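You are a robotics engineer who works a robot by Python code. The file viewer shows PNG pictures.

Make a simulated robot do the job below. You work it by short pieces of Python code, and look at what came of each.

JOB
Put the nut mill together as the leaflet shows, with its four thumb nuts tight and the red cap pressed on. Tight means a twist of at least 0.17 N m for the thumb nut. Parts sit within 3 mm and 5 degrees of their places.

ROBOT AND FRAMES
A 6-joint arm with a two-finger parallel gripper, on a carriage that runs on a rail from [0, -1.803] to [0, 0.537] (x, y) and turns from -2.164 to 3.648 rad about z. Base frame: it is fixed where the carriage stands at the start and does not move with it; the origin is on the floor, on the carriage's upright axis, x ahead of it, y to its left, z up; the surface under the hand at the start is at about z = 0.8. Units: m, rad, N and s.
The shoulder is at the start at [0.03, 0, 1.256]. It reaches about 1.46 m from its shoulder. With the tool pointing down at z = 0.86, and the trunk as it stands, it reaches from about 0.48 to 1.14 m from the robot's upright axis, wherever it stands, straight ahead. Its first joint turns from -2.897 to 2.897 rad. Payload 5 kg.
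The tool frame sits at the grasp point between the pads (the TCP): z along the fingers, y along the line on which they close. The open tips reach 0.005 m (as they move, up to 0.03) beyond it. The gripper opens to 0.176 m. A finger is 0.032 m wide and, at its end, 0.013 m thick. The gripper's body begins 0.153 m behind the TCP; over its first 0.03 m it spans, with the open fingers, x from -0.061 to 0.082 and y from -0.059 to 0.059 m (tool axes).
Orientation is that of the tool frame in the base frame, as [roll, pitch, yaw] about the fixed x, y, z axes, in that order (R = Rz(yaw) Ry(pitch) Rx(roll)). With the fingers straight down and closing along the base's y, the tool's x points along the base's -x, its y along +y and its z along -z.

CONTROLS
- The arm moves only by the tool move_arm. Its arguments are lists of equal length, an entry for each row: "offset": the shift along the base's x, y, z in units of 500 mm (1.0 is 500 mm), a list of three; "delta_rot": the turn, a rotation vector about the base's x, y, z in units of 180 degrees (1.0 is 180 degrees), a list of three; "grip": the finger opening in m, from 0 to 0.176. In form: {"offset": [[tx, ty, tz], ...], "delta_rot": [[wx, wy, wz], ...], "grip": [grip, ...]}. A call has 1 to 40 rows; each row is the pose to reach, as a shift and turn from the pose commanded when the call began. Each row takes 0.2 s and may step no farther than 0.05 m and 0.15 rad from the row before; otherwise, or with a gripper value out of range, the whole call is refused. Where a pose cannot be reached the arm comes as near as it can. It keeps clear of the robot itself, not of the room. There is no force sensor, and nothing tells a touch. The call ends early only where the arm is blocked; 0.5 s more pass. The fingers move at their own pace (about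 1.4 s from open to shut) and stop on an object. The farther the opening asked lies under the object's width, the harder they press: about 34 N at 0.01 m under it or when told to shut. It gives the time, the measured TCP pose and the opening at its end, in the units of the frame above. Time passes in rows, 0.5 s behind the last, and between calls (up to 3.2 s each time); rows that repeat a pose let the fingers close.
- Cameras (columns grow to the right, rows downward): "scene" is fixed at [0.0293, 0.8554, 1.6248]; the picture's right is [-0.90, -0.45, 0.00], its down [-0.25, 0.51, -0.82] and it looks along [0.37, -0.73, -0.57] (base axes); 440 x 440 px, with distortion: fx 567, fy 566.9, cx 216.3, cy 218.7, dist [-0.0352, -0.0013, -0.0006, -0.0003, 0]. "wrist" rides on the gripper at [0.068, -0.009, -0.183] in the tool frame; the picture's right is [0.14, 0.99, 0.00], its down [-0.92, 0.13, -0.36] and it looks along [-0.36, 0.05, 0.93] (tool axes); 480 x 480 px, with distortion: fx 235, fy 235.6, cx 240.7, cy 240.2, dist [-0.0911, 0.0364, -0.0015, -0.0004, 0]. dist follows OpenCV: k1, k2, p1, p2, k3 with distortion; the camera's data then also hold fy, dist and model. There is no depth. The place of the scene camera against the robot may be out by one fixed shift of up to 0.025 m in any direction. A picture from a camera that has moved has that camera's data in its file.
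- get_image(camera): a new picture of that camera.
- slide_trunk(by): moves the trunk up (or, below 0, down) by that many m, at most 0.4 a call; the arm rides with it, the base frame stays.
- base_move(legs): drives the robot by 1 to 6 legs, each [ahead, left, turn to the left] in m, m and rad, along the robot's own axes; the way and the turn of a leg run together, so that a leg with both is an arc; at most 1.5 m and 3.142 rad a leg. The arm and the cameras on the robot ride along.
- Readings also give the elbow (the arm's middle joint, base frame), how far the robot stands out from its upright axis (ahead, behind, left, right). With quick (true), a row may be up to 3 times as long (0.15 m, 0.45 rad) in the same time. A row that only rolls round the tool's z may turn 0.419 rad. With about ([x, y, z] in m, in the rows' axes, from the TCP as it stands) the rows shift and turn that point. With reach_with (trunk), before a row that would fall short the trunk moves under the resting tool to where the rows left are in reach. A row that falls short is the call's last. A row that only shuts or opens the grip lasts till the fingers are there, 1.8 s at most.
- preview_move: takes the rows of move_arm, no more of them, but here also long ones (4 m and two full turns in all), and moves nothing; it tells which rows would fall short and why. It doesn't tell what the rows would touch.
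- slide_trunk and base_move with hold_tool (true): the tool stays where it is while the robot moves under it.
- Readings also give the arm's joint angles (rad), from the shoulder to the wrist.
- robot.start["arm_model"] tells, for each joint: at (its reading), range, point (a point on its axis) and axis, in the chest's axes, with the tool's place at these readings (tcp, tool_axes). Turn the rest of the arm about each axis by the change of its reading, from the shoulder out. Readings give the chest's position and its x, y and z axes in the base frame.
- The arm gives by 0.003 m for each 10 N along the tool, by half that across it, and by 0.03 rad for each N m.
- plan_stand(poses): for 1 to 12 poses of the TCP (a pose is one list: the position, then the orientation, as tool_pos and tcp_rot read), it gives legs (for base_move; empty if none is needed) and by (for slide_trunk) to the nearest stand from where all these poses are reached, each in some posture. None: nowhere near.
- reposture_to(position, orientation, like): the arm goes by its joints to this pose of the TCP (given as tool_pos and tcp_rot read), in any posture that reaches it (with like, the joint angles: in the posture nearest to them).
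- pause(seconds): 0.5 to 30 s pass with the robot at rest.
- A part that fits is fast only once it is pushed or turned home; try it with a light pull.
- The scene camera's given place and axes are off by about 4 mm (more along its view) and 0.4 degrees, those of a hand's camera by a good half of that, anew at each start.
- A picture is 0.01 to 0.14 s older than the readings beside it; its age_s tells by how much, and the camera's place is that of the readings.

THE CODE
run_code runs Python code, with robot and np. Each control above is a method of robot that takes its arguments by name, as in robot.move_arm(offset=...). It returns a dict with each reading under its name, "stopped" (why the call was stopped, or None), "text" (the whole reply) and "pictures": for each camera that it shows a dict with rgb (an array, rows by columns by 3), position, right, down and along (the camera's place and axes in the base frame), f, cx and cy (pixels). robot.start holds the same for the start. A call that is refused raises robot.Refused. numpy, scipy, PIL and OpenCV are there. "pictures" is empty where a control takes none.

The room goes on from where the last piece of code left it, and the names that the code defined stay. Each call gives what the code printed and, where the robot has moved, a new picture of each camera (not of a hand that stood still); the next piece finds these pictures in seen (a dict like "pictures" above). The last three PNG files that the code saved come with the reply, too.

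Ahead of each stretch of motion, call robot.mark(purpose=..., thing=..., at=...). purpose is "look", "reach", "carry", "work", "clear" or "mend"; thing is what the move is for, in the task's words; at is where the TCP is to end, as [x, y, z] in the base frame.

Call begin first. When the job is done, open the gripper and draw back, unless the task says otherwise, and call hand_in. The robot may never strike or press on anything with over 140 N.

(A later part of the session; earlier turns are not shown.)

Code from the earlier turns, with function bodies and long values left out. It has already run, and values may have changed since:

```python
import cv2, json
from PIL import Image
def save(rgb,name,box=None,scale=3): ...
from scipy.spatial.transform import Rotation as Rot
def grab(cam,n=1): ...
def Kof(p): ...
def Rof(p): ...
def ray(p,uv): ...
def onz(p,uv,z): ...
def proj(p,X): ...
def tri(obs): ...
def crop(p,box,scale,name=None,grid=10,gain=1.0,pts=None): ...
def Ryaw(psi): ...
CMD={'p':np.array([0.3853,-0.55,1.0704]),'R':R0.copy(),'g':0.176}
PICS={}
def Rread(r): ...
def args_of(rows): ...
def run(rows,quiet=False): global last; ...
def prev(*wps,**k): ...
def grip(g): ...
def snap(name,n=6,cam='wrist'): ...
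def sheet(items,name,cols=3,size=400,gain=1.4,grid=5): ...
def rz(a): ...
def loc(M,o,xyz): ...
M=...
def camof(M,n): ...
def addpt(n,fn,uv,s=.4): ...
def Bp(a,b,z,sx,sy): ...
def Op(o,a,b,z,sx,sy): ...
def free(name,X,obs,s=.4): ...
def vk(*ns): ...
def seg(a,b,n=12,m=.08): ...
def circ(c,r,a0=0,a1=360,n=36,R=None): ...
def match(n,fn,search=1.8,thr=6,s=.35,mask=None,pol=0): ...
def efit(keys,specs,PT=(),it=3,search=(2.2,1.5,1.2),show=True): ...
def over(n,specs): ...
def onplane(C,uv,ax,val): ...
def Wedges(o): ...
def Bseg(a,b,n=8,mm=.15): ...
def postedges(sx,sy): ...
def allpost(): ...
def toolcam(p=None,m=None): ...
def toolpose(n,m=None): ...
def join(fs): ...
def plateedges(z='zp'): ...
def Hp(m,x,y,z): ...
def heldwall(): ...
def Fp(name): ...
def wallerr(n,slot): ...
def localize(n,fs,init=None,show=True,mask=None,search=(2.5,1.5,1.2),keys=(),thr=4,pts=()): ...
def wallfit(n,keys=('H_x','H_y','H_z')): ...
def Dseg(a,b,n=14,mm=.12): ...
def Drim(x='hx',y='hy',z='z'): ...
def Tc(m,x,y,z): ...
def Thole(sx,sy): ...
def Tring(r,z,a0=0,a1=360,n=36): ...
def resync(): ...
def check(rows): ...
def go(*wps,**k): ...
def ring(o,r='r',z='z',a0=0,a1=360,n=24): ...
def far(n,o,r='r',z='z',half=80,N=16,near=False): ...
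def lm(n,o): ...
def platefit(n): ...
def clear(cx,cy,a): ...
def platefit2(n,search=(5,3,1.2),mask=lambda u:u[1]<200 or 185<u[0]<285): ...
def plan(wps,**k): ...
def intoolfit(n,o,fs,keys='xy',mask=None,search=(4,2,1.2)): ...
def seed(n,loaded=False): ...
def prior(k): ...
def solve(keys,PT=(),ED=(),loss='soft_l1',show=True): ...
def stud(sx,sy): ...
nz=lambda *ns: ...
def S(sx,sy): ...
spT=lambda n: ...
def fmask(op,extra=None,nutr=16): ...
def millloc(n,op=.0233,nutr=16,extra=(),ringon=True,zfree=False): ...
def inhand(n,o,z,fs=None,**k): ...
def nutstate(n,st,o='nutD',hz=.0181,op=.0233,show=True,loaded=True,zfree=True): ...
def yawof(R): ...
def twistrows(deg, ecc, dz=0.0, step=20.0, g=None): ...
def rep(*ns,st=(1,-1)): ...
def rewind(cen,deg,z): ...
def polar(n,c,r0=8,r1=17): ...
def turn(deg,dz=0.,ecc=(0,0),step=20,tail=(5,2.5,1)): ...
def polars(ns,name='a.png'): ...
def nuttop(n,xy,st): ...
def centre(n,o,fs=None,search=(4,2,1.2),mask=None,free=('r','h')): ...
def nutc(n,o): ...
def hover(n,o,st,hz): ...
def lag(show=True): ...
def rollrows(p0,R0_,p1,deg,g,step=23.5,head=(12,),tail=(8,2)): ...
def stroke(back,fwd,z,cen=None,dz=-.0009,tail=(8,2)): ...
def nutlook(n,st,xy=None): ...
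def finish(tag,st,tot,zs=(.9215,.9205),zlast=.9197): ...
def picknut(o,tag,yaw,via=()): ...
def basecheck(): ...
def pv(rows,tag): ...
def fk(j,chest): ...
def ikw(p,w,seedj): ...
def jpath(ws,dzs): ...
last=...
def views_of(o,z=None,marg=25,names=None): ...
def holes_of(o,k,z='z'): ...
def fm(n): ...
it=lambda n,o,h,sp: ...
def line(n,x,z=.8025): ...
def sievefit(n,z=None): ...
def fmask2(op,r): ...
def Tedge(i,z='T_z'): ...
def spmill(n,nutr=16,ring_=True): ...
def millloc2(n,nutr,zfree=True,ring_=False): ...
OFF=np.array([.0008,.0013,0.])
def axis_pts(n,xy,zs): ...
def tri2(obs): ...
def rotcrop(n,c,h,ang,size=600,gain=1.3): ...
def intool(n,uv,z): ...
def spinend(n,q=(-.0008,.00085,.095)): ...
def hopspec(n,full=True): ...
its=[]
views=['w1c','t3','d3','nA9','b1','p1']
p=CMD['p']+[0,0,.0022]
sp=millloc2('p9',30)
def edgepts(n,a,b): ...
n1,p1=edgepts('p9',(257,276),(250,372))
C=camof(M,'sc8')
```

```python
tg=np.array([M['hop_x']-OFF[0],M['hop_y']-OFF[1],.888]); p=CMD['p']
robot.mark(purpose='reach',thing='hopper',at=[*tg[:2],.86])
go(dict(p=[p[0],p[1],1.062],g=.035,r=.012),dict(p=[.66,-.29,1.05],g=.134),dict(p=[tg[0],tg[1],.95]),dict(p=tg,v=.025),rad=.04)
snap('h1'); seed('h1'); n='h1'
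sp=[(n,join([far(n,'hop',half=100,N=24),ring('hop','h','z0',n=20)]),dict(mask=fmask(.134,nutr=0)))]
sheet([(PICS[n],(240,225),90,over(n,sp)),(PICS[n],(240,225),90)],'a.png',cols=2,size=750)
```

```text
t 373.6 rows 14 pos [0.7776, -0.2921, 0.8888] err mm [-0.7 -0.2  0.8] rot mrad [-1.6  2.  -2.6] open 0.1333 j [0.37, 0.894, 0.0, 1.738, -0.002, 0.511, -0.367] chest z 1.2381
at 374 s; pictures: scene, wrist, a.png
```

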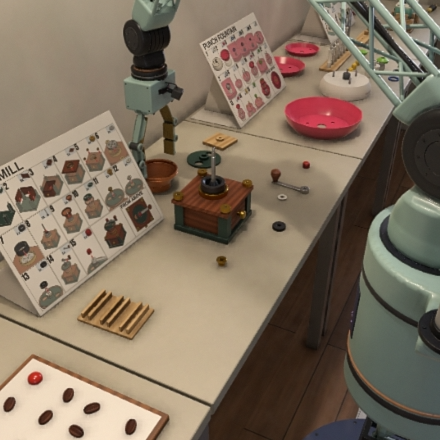

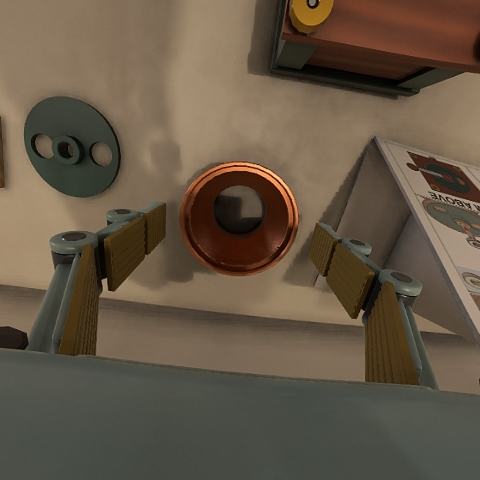

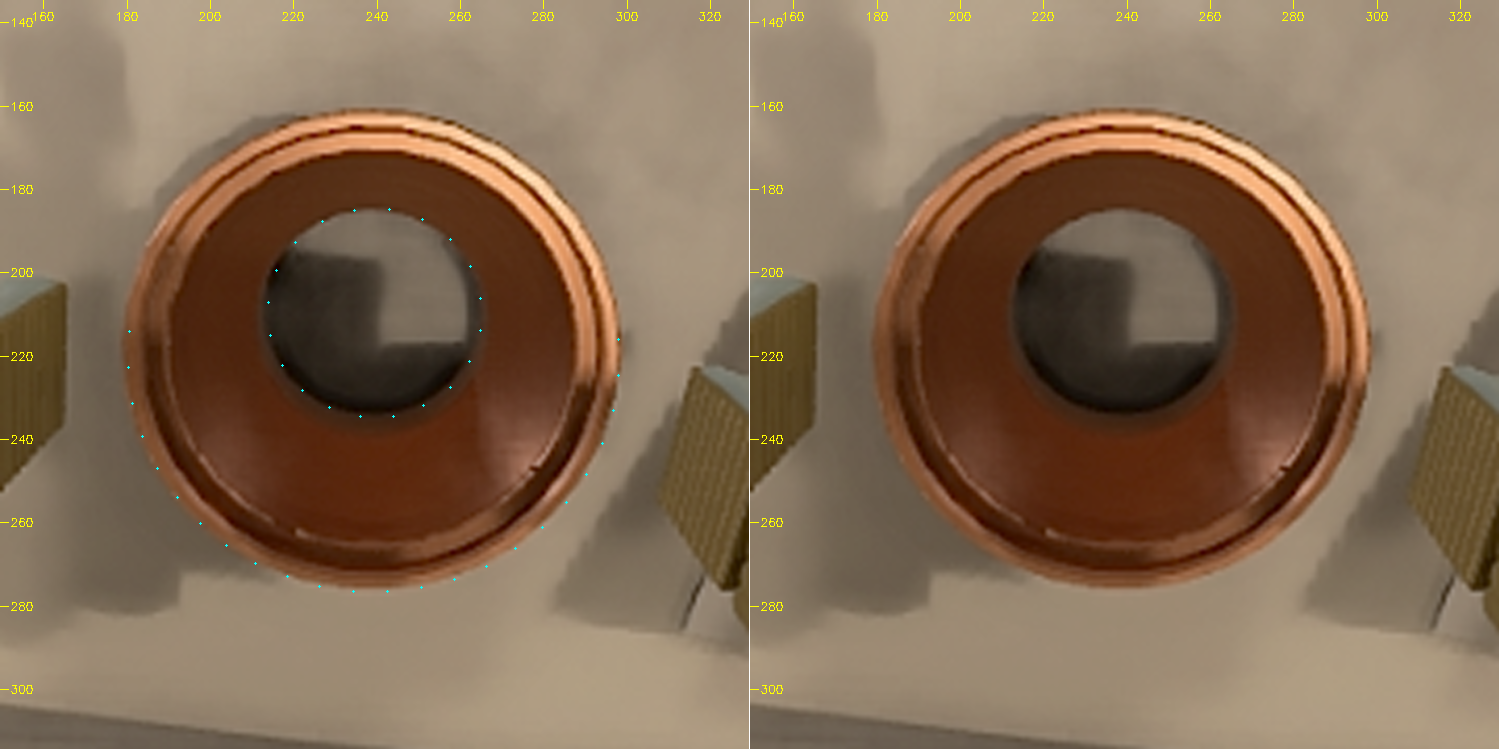

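```python
n='h1'; sp1=[(n,join([ring('hop',n=36),far(n,'hop','h','z0',half=85,N=14)]),dict(mask=fmask(.134,nutr=0)))]
M['hop_z']=.8572
efit(['hop_x','hop_y','hop_r','hop_h'],sp1,search=(1.5,1.2,1.)); t,R=toolpose(n); d=Fp('hop')(M)-t; print(d*1e3)
tg=CMD['p']+[d[0]*.85,d[1]*.85,0]; tg[2]=.861
go(dict(p=tg,v=.02)); grip(.09)
snap('h2'); seed('h2',True); n='h2'
sp2=[(n,join([ring('hop',n=36),far(n,'hop','h','z0',half=85,N=14)]),dict(mask=fmask(last['opening'],nutr=0)))]
efit(['hop_x','hop_y','hop_r','hop_h'],sp2,search=(2,1.2,1.)); t,R=toolpose(n); print(t,(Fp('hop')(M)-t)@R*1e3)
sheet([(PICS['h1'],(240,225),90,over('h1',sp1)),(PICS[n],(240,235),90,over(n,sp2))],'a.png',cols=2,size=750)
```

```text
rms 0.82 n 54 hop_x=778.6±0.1, hop_y=-291.3±0.1, hop_r=56.7±0.1, hop_h=30.2±0.1
[ -0.7073  -0.784  -31.0014]
t 374.7 rows 3 pos [0.7768, -0.2934, 0.8612] err mm [-0.9 -0.8  0.2] rot mrad [-1.6  0.  -3.6] open 0.1333 j [0.374, 0.927, 0.0, 1.74, -0.002, 0.475, -0.37] chest z 1.2381  
t 375.4 rows 1 pos [0.7768, -0.2934, 0.8614] err mm [-0.9 -0.8  0.4] rot mrad [-1.6  0.  -3.6] open 0.112 j [0.374, 0.925, 0.0, 1.74, -0.002, 0.473, -0.368] chest z 1.238  
rms 0.69 n 46 hop_x=779.4±0.1, hop_y=-291.0±0.1, hop_r=56.6±0.1, hop_h=30.3±0.1
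[ 0.7782 -0.2913  0.8609] [-1.2696  0.297   3.7278]
at 375 s; pictures: scene, wrist, a.png
```

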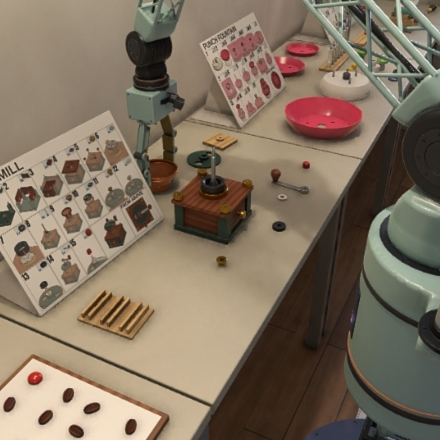

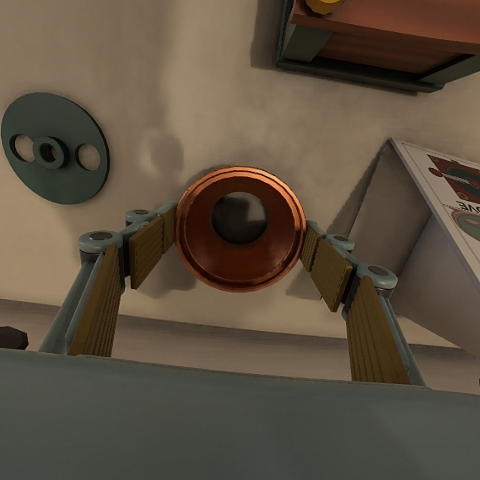

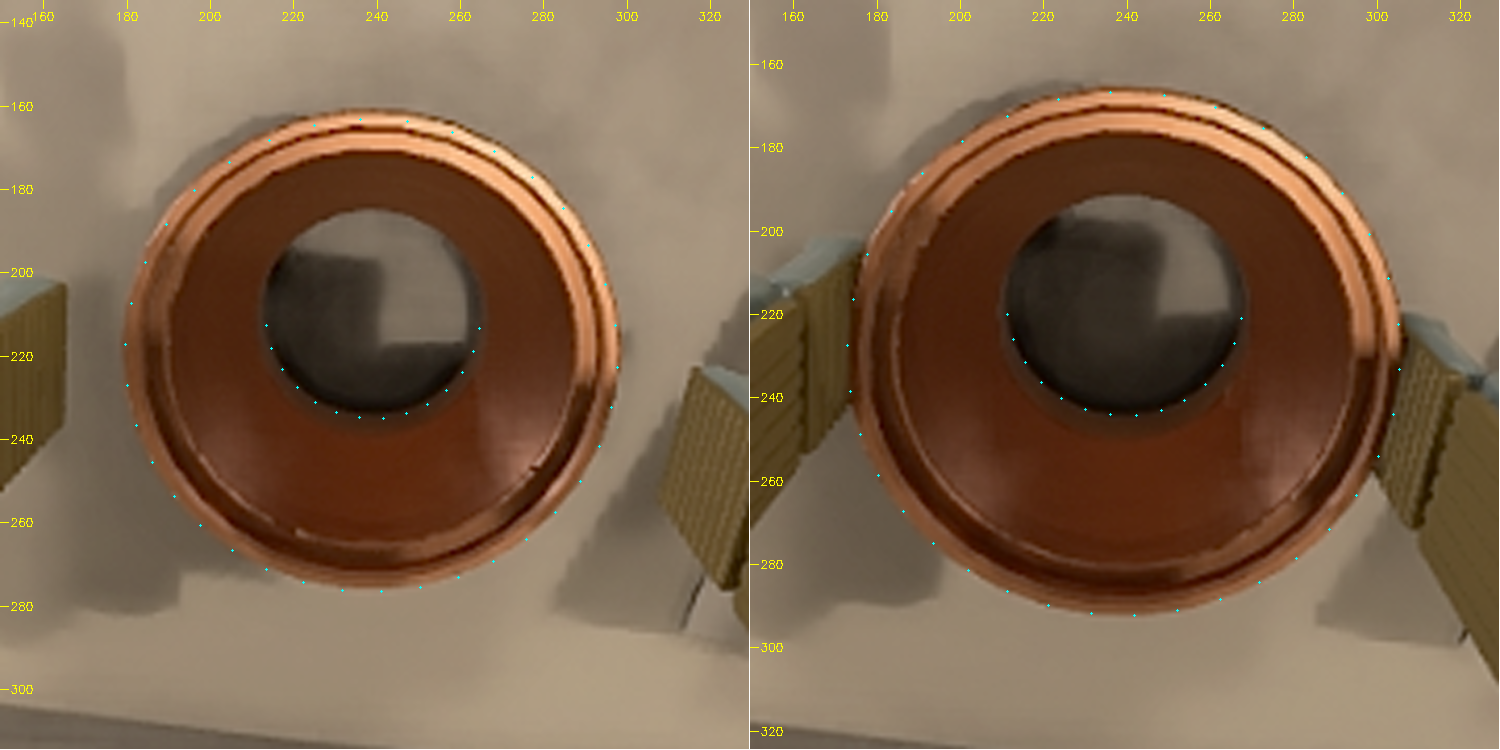

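```python
tg=np.array([.5606,-.2067,.9855]); p=CMD['p']
robot.mark(purpose='carry',thing='hopper',at=[*tg[:2],.96])
go(dict(p=[p[0]-.003,p[1],.92]),dict(p=[.665,-.275,1.088]),dict(p=[tg[0],tg[1],1.088],r=.015),dict(p=tg,v=.02),rad=.04)
snap('h3'); seed('h3'); n='h3'; print(toolpose(n)[0])
sheet([(PICS['h2'],(240,235),90),(PICS[n],(240,235),90)],'a.png',cols=2,size=750,gain=1.7)
```

```text
t 379.3 rows 17 pos [0.5605, -0.2087, 0.9849] err mm [-0.1 -2.  -0.6] rot mrad [-1.6  0.  -3.6] open 0.112 j [0.374, 0.579, 0.0, 2.276, -0.002, 0.284, -0.368] chest z 1.238  
[ 0.5619 -0.2064  0.9852]
at 379 s; pictures: scene, wrist, a.png
```

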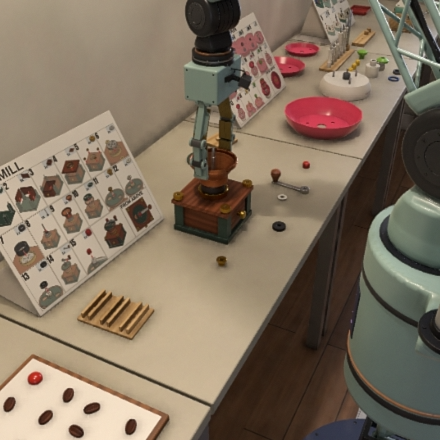

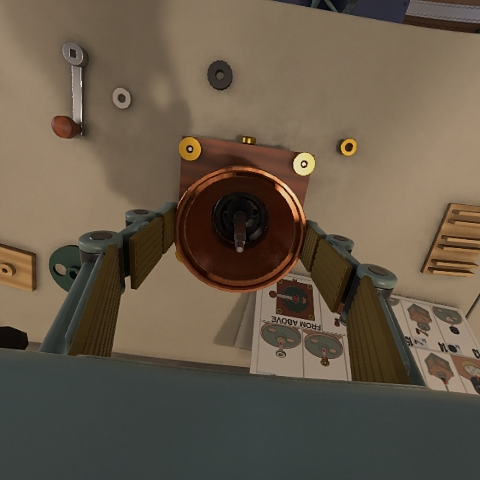

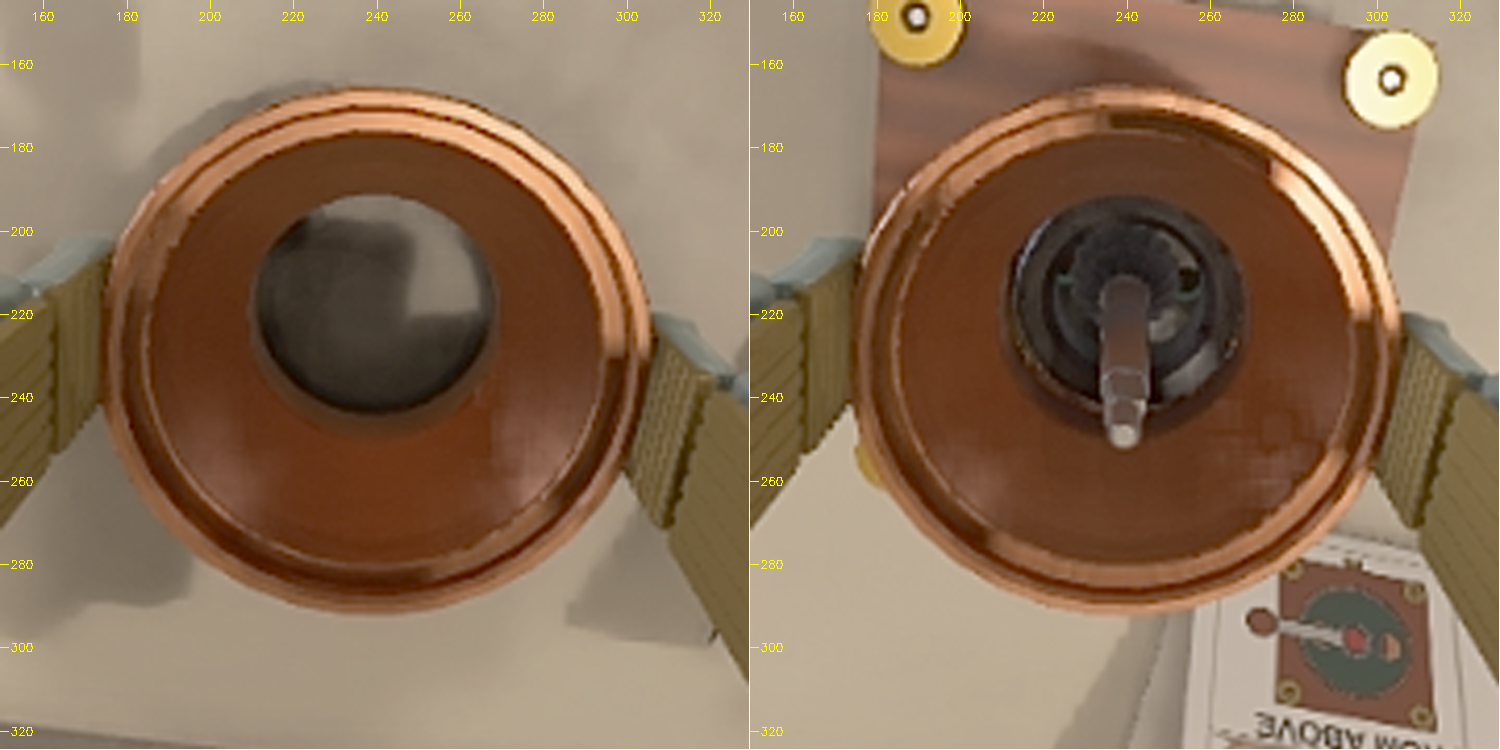

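```python
def millloc3(n,rad,cen=(240,229),zfree=True):
    op=PICS[n]['read']['opening']; f=fmask(op,nutr=0)
    mk=lambda u:f(u) and np.hypot(u[0]-cen[0],u[1]-cen[1])>rad
    sp=[(n,join([Tedge(i) for i in range(4)]+[stud(a,b) for a in (1,-1) for b in (1,-1)]),dict(mask=mk))]
    efit(vk(n) if zfree else nz(n),sp,search=(2.5,1.5,1.2)); print('tool-cmd',((toolpose(n)[0]-CMD['p'])*1e3).round(1),(Rot.from_matrix(toolpose(n)[1]@CMD['R'].T).as_rotvec()*1e3).round(1)); return sp
sp=millloc3('h3',69); t,R=toolpose('h3'); X=t+R@[-.0014,.0003,.0584]; print(t,X,(X[:2]-[.5621,-.2051])*1e3)
C=camof(M,'h3')
pts=np.vstack([proj(C,circ(np.array([.5621,-.2051,.9225]),r,0,360,24)[:,0]) for r in (.0295,.0227)])
sheet([(PICS['h3'],(240,215),90,over('h3',sp)),(PICS['h3'],(240,218),36,pts),(PICS['h3'],(240,218),36)],'a.png',cols=3,size=620,gain=2)
```

```text
rms 0.67 n 78 
tool-cmd [ 0.3  0.2 -0.8] [-3.2  0.1 -1.9]
[ 0.5609 -0.2065  0.9847] [ 0.5623 -0.2064  0.9263] [ 0.192  -1.3017]
at 379 s; pictures: a.png
```

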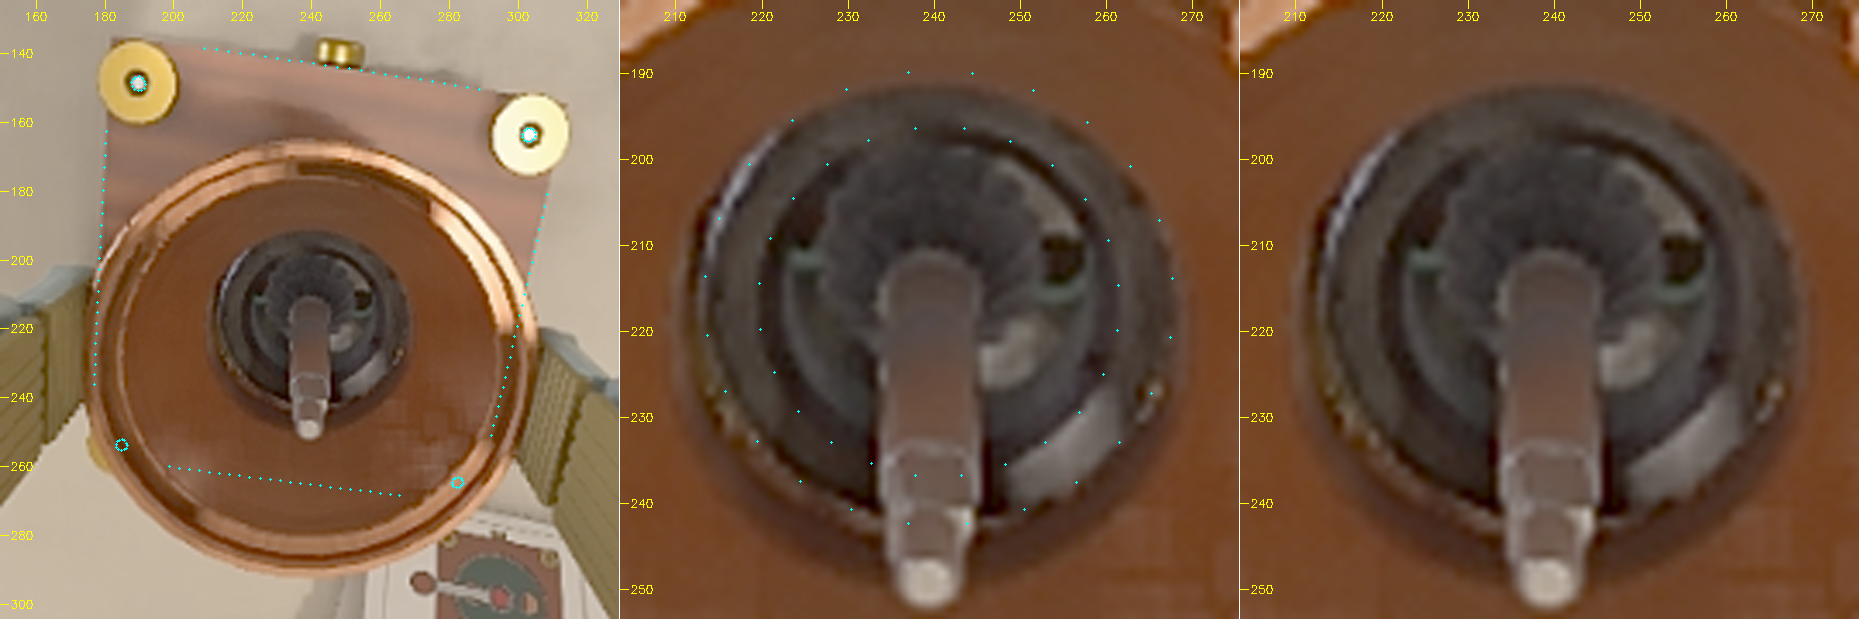

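```python
p=CMD['p']; go(dict(p=p+[0,.0009,-.002],v=.004),dict(p=p+[0,.0009,-.007],v=.004))
snap('h4'); seed('h4',True); sp=millloc3('h4',69); t,R=toolpose('h4'); X=t+R@[-.0014,.0003,.0584]; print(t,X,(X[:2]-[.5621,-.2051])*1e3)
sheet([(PICS['h3'],(240,218),36),(PICS['h4'],(240,218),36)],'a.png',cols=2,size=620,gain=2)
```

```text
t 380.3 rows 3 pos [0.5602, -0.2065, 0.9786] err mm [-0.4 -0.7  0.1] rot mrad [-1.6  0.  -3.6] open 0.112 j [0.37, 0.588, 0.0, 2.279, -0.002, 0.272, -0.367] chest z 1.238  
rms 0.74 n 77 
tool-cmd [0.3 0.7 0.2] [-1.3 -0.5 -2.1]
[ 0.5609 -0.2051  0.9787] [ 0.5624 -0.2049  0.9203] [0.2673 0.2408]
at 380 s; pictures: scene, wrist, a.png
```

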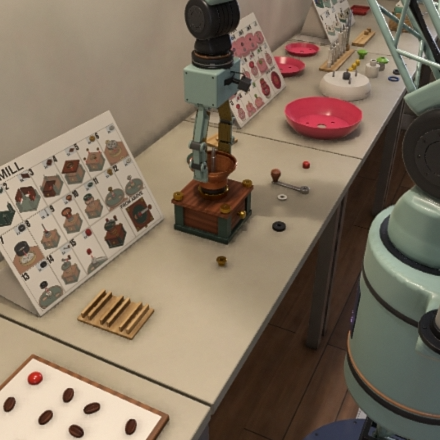

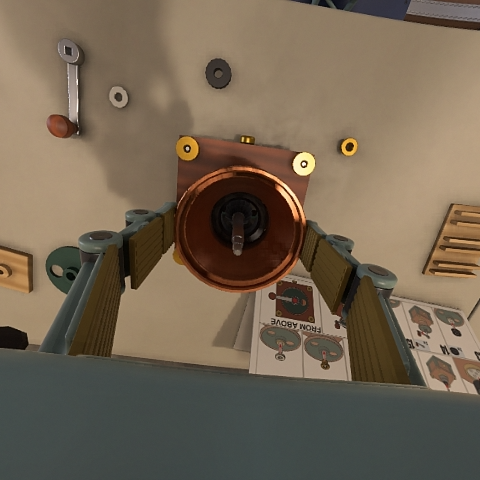

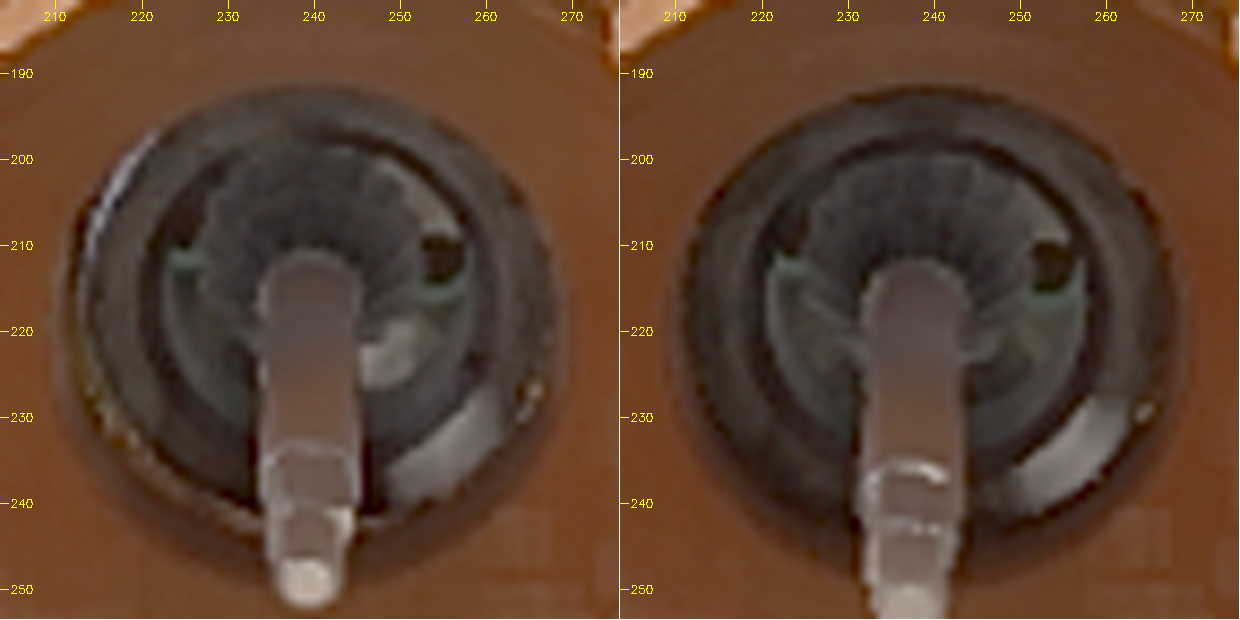

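```python
p=CMD['p']; go(dict(p=p+[-.0002,-.0005,-.016],v=.008),dict(p=p+[-.0003,-.0007,-.021],v=.003))
snap('h5'); seed('h5',True); sp=millloc3('h5',69); t,R=toolpose('h5'); X=t+R@[-.0014,.0003,.0584]; print(t,X,(X[:2]-[.5621,-.2051])*1e3)
s=snap('sc_h5',8,'scene')
sheet([(PICS['h5'],(240,228),72),(s,(213,178),28)],'a.png',cols=2,size=620,gain=1.7)
```

```text
t 381.5 rows 5 pos [0.5595, -0.2051, 0.9634] err mm [-0.8  1.4  5.9] rot mrad [-0.6  0.  -2.6] open 0.112 j [0.37, 0.616, 0.0, 2.283, 0.003, 0.241, -0.374] chest z 1.2382  
rms 0.6 n 82 
tool-cmd [0.6 1.8 5.7] [-0.8 -1.7 -2.3]
[ 0.5609 -0.2047  0.9632] [ 0.5624 -0.2045  0.9048] [0.2594 0.6405]
at 382 s; pictures: scene, wrist, a.png
```

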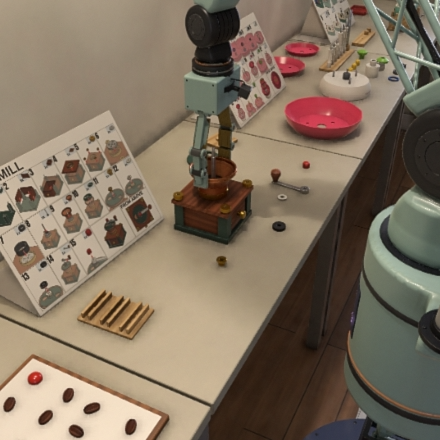

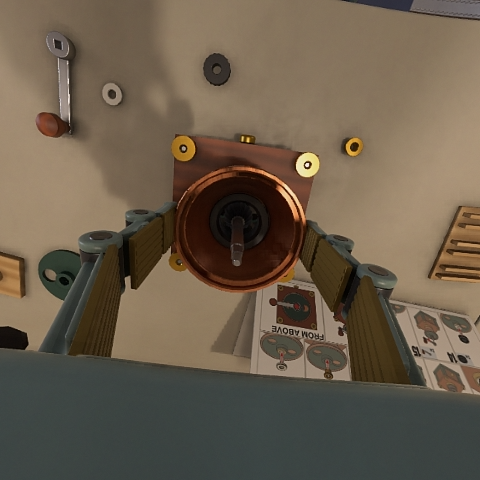

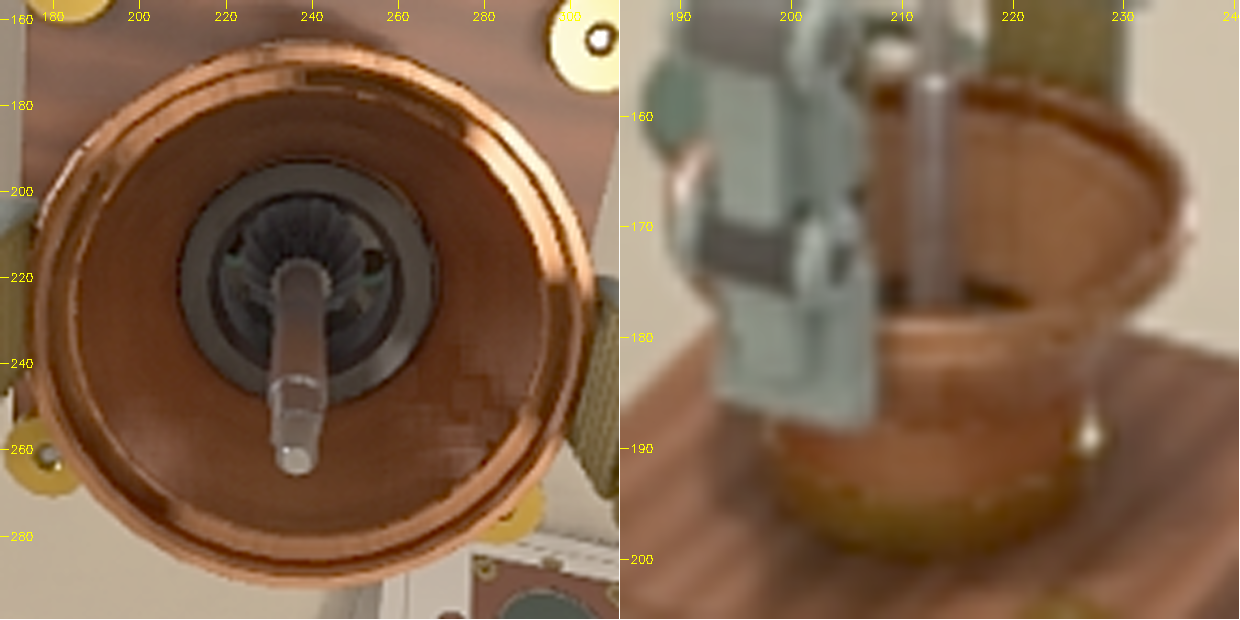

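```python
robot.mark(purpose='clear',thing='hopper',at=[*CMD['p'][:2],1.06])
p=CMD['p']+[0,-.0004,.0056]
run([(p,CMD['R'],.09),(p,CMD['R'],.09),(p,CMD['R'],.130)])
n='h6'; snap(n); seed(n); sp=millloc3(n,69); t,R=toolpose(n)
M.update(hop_x=.562,hop_y=-.2055,hop_z=.9595,hop_r=.0564)
sp2=[(n,join([far(n,'hop',half=110,N=30)]),dict(mask=fmask(last['opening'],nutr=0)))]
efit(['hop_x','hop_y','hop_z'],sp2,search=(2,1.2,1.))
s=snap('sc_h6',8,'scene')
sheet([(PICS[n],(240,228),72,over(n,sp2)),(s,(213,190),16),(PICS['sc_u5'],(213,190),16)],'a.png',cols=3,size=620,gain=1.7)
```

```text
t 382.4 rows 3 pos [0.5594, -0.2062, 0.9637] err mm [-0.9  0.7  0.6] rot mrad [ 0.6 -4.  -3.6] open 0.13 j [0.372, 0.613, 0.0, 2.285, 0.002, 0.241, -0.372] chest z 1.238  
rms 0.67 n 88 
tool-cmd [-0.1  1.6  1.2] [-0.5 -2.4 -3.2]
rms 0.95 n 33 hop_x=560.3±0.3, hop_y=-205.3±0.1, hop_z=961.6±0.3
at 382 s; pictures: scene, wrist, a.png
```

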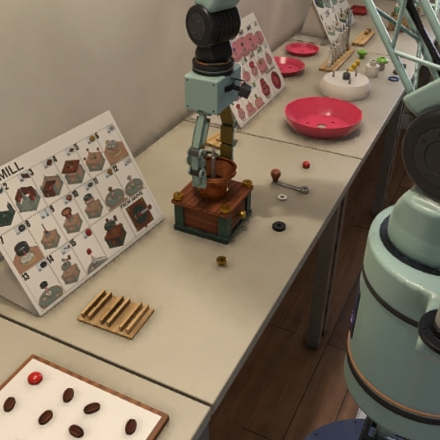

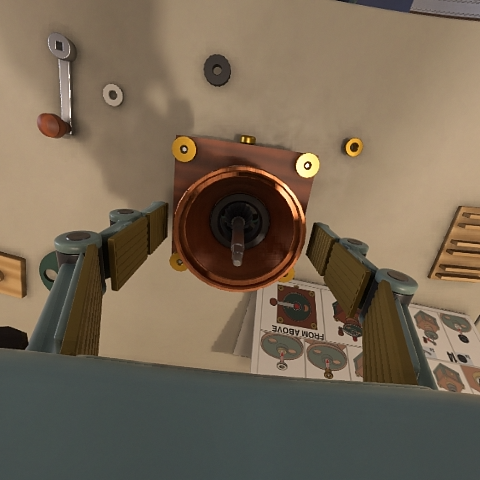

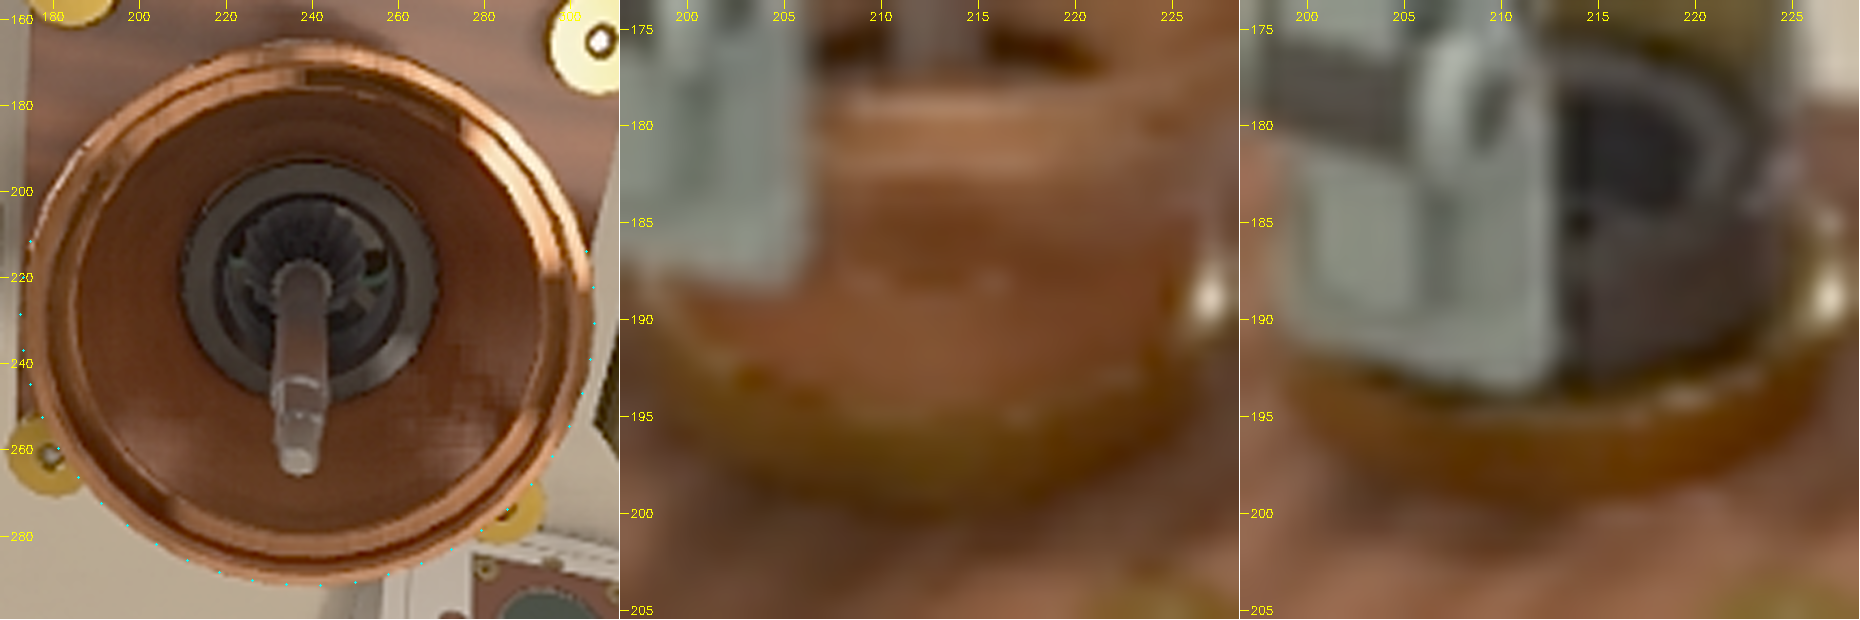

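```python
HOP=np.array([M['hop_x'],M['hop_y']])
tg=np.array([.7361-OFF[0],-.482-OFF[1],.858]); p=CMD['p']
robot.mark(purpose='reach',thing='lid',at=[*tg[:2],.837])
go(dict(p=[p[0],p[1],1.052],g=.13,r=.025),dict(p=[.62,-.30,1.045],g=.13),dict(p=[tg[0]-.01,tg[1]+.015,.92],g=.044),dict(p=tg,v=.025),rad=.04)
n='l1'; snap(n); seed(n)
def lidspec(n): return [(n,join([far(n,'lid',half=100,N=24),ring('lid','h','zb',n=14),far(n,'lid','rb','zb',half=80,N=10)]+holes_of('lid',2)),dict(mask=fmask(PICS[n]['read']['opening'],nutr=0)))]
sp=lidspec(n); efit(['lid_x','lid_y','lid_a'],sp,search=(2.5,1.5,1.)); t,R=toolpose(n); d=Fp('lid')(M)-t; print(d*1e3,np.degrees(M['lid_a']))
sheet([(PICS[n],(240,222),70,over(n,sp)),(PICS[n],(240,222),70)],'a.png',cols=2,size=750,gain=1.7)
```

```text
t 386.1 rows 16 pos [0.7347, -0.4827, 0.8563] err mm [-0.6  0.6 -1.7] rot mrad [ 2.6 -0.  -0.6] open 0.0441 j [0.602, 0.979, 0.0, 1.595, 0.005, 0.569, -0.606] chest z 1.2381  
rms 1.31 n 37 lid_x=735.6±0.1, lid_y=-481.0±0.1, lid_a=1534.5±12.8
[ -0.4238   0.2268 -51.1078] 87.91965169560027
at 386 s; pictures: scene, wrist, a.png
```

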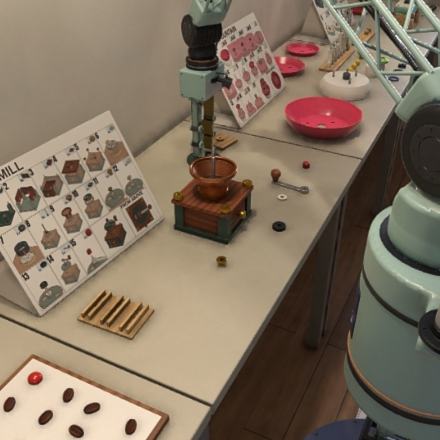

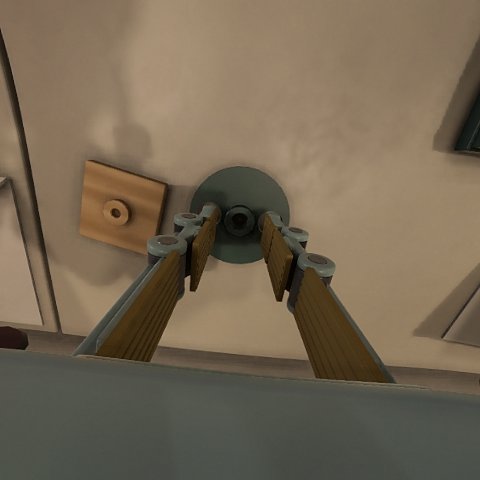

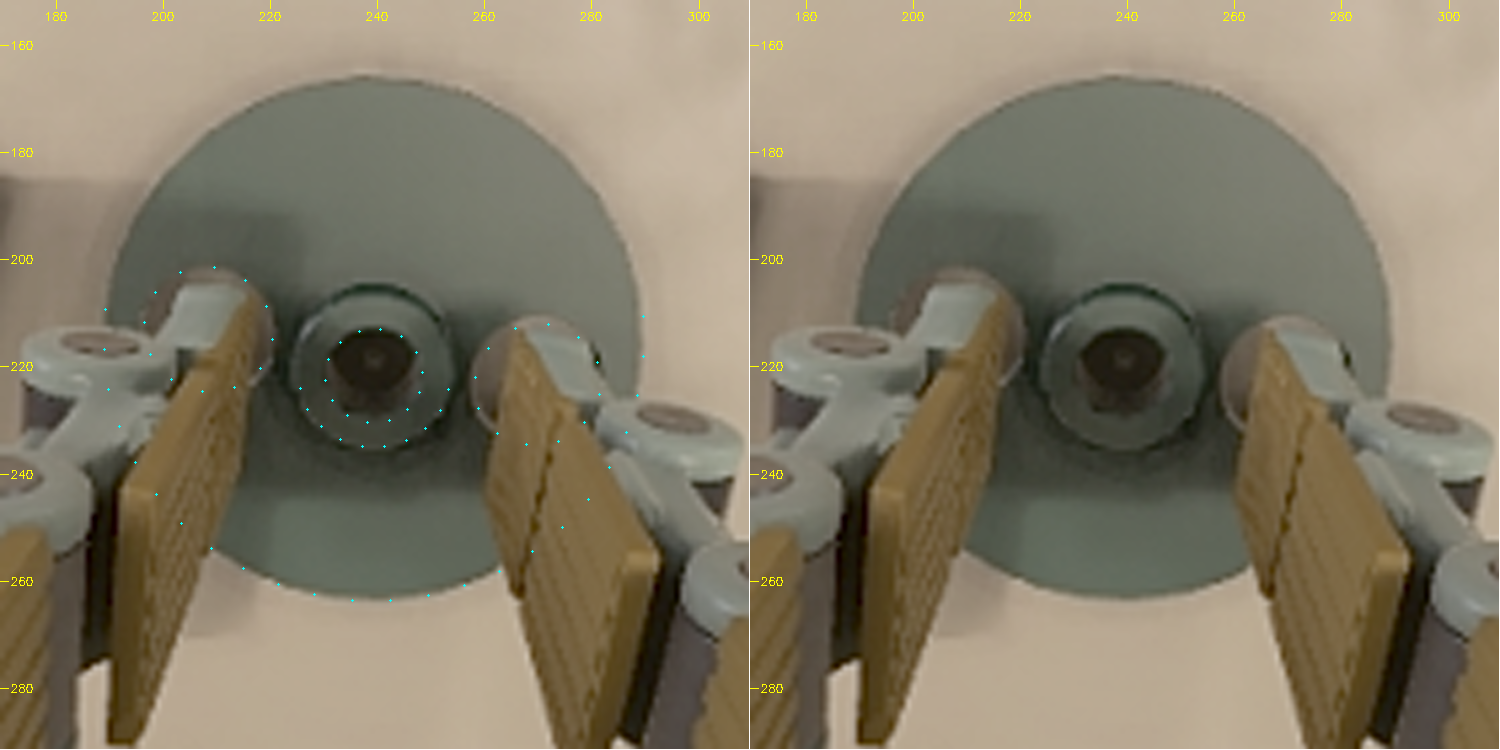

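```python
keep={k:M[k] for k in M if k.startswith('lid_')}
for n in ['h1','p1','p2','v1']:
    efit(['lid_x','lid_y','lid_a'],lidspec(n),search=(2.5,1.5,1.),show=False); print(n,round(M['lid_x'],4),round(M['lid_y'],4),np.degrees(M['lid_a']).round(2))
la=M['lid_a']; M.update(keep); M['lid_a']=la
tg=CMD['p']+[-.0004,.0001,0]; tg[2]=.8378
go(dict(p=tg,v=.015)); grip(.01)
n='l2'; snap(n); seed(n,True)
def lidrim(n): return [(n,join([ring('lid',n=40)]),dict(mask=fmask(PICS[n]['read']['opening'],nutr=0)))]
sp=lidrim(n); efit(['lid_x','lid_y','lid_r'],sp,search=(2.5,1.5,1.)); t,R=toolpose(n); print(t,(Fp('lid')(M)-t)@R*1e3)
sheet([(PICS[n],(240,222),70,over(n,sp)),(PICS[n],(240,222),70)],'a.png',cols=2,size=750,gain=1.7)
```

```text
h1 0.7344 -0.4823 88.31
p1 0.736 -0.4825 89.26
p2 0.7357 -0.481 89.12
v1 0.7361 -0.4819 89.79
t 387.1 rows 3 pos [0.735, -0.4831, 0.8377] err mm [ 0.1  0.1 -0.1] rot mrad [ 0.6 -1.  -0.6] open 0.0441 j [0.602, 1.002, 0.0, 1.593, 0.005, 0.546, -0.604] chest z 1.2381  
t 387.8 rows 1 pos [0.7349, -0.4831, 0.8376] err mm [ 0.   0.1 -0.2] rot mrad [ 2.6 -1.   0.6] open 0.0298 j [0.602, 1.002, 0.0, 1.593, 0.005, 0.546, -0.606] chest z 1.238  
rms 0.62 n 26 lid_x=735.4±0.1, lid_y=-481.2±0.1, lid_r=52.1±0.1
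[ 0.7358 -0.4815  0.8376] [ 0.5236  0.3063 31.3045]
at 388 s; pictures: scene, wrist, a.png
```

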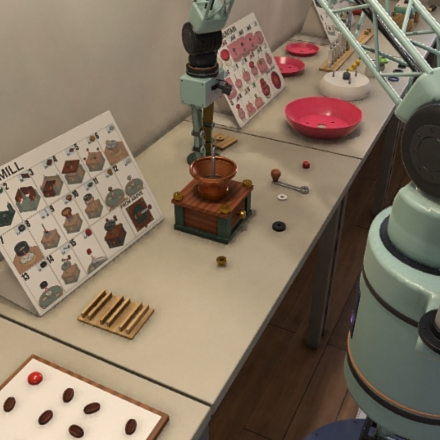

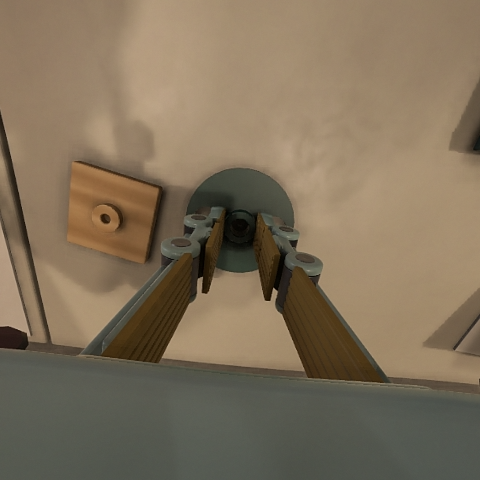

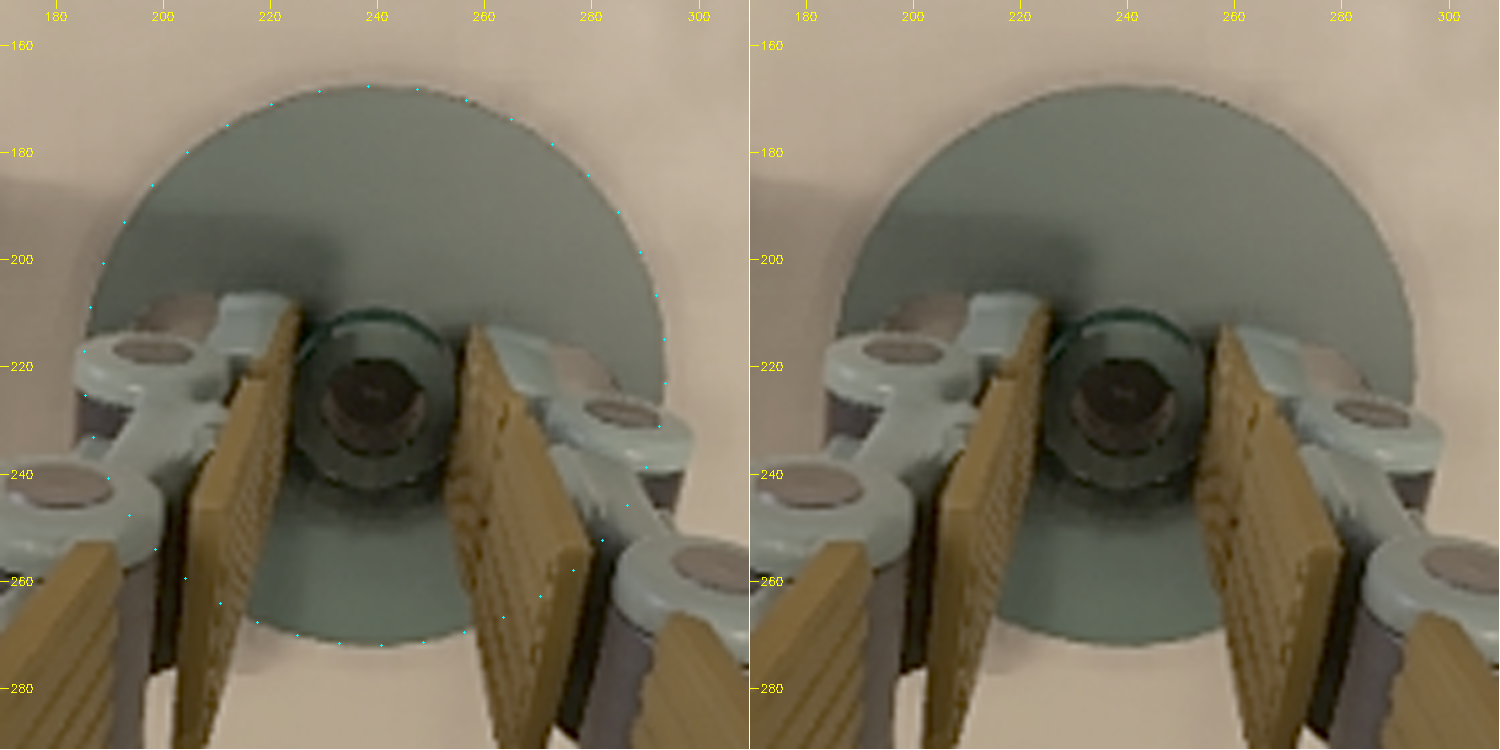

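```python
tg=np.array([.5620,-.2068,1.003]); p=CMD['p']
robot.mark(purpose='carry',thing='lid',at=[*tg[:2],.992])
go(dict(p=[p[0]-.003,p[1]+.005,.90]),dict(p=[.625,-.305,1.062],yaw=.5),dict(p=[tg[0],tg[1],1.064],r=.008),dict(p=tg,v=.014),rad=.04)
n='l3'; snap(n); seed(n); sp=millloc3(n,62,(240,220)); t,R=toolpose(n); X=t+R@[.0005,.0003,.036]; print(t,X)
sheet([(PICS[n],(240,215),90,over(n,sp)),(PICS[n],(240,220),62)],'a.png',cols=2,size=750,gain=1.7)
```

```text
t 391.8 rows 18 pos [0.5618, -0.2051, 1.0025] err mm [-0.2  1.7 -0.5] rot mrad [-0.6 -2.  -1.1] open 0.0298 j [0.37, 0.548, 0.0, 2.272, 0.002, 0.316, -0.379] chest z 1.238  
rms 0.57 n 83 
tool-cmd [-0.1  2.2 -0.5] [-1.4 -1.7 -0.6]
[ 0.5619 -0.2046  1.0025] [ 0.5615 -0.2043  0.9665]
at 392 s; pictures: scene, wrist, a.png
```

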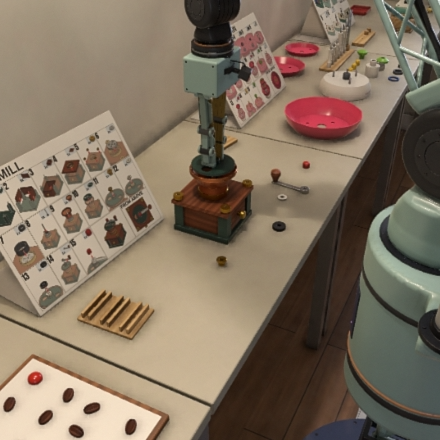

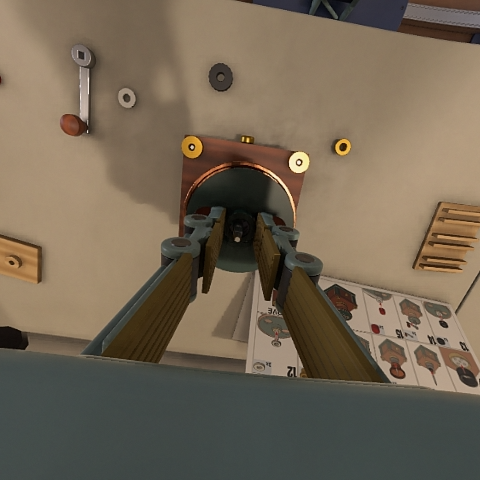

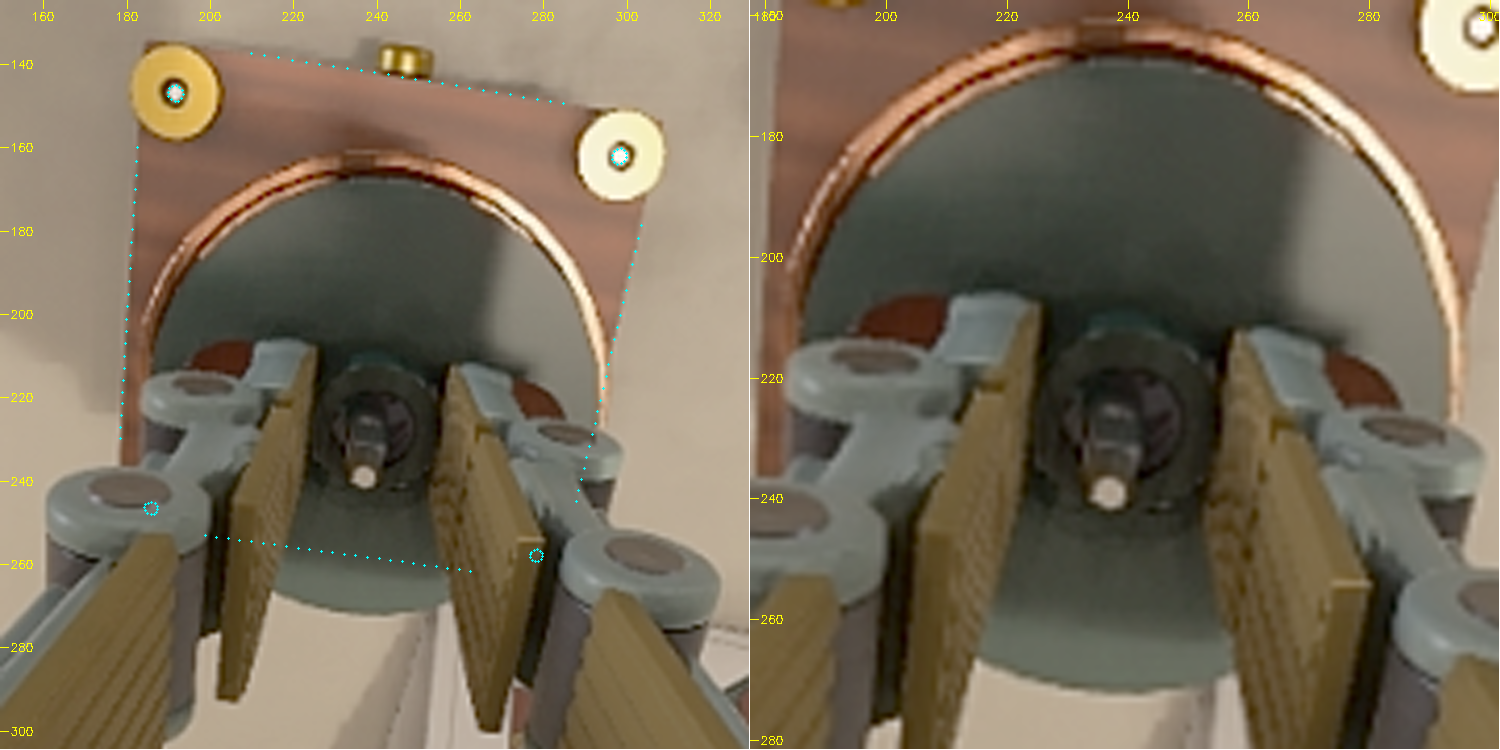

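```python
M.update(hop_x=.5615,hop_y=-.2053,hop_z=.9605,hop_r=.0565,hop_zb=.953,hop_ri=.0535,hop_zi=.9605)
def hs(n,farr=True):
    fs=[far(n,'hop','r','zb',half=60,N=16,near=True)]
    if farr: fs+=[far(n,'hop',half=75,N=20)]
    return (n,join(fs),dict(mask=fmask(PICS[n]['read']['opening'],nutr=0)))
sp=[hs('h6'),hs('l3',False)]
efit(['hop_x','hop_y','hop_z','hop_zb'],sp,search=(1.2,1.,1.))
C=camof(M,'l3'); pts=np.vstack([over('l3',sp),proj(C,ring('hop','ri','z',n=36)(M)[:,0])])
sheet([(PICS['h6'],(240,228),70,over('h6',sp)),(PICS['l3'],(240,220),62,pts)],'a.png',cols=2,size=750,gain=1.3)
```

```text
rms 0.89 n 56 hop_x=561.3±0.1, hop_y=-205.2±0.1, hop_z=960.2±0.2, hop_zb=959.0±1.1
at 392 s; pictures: a.png
```

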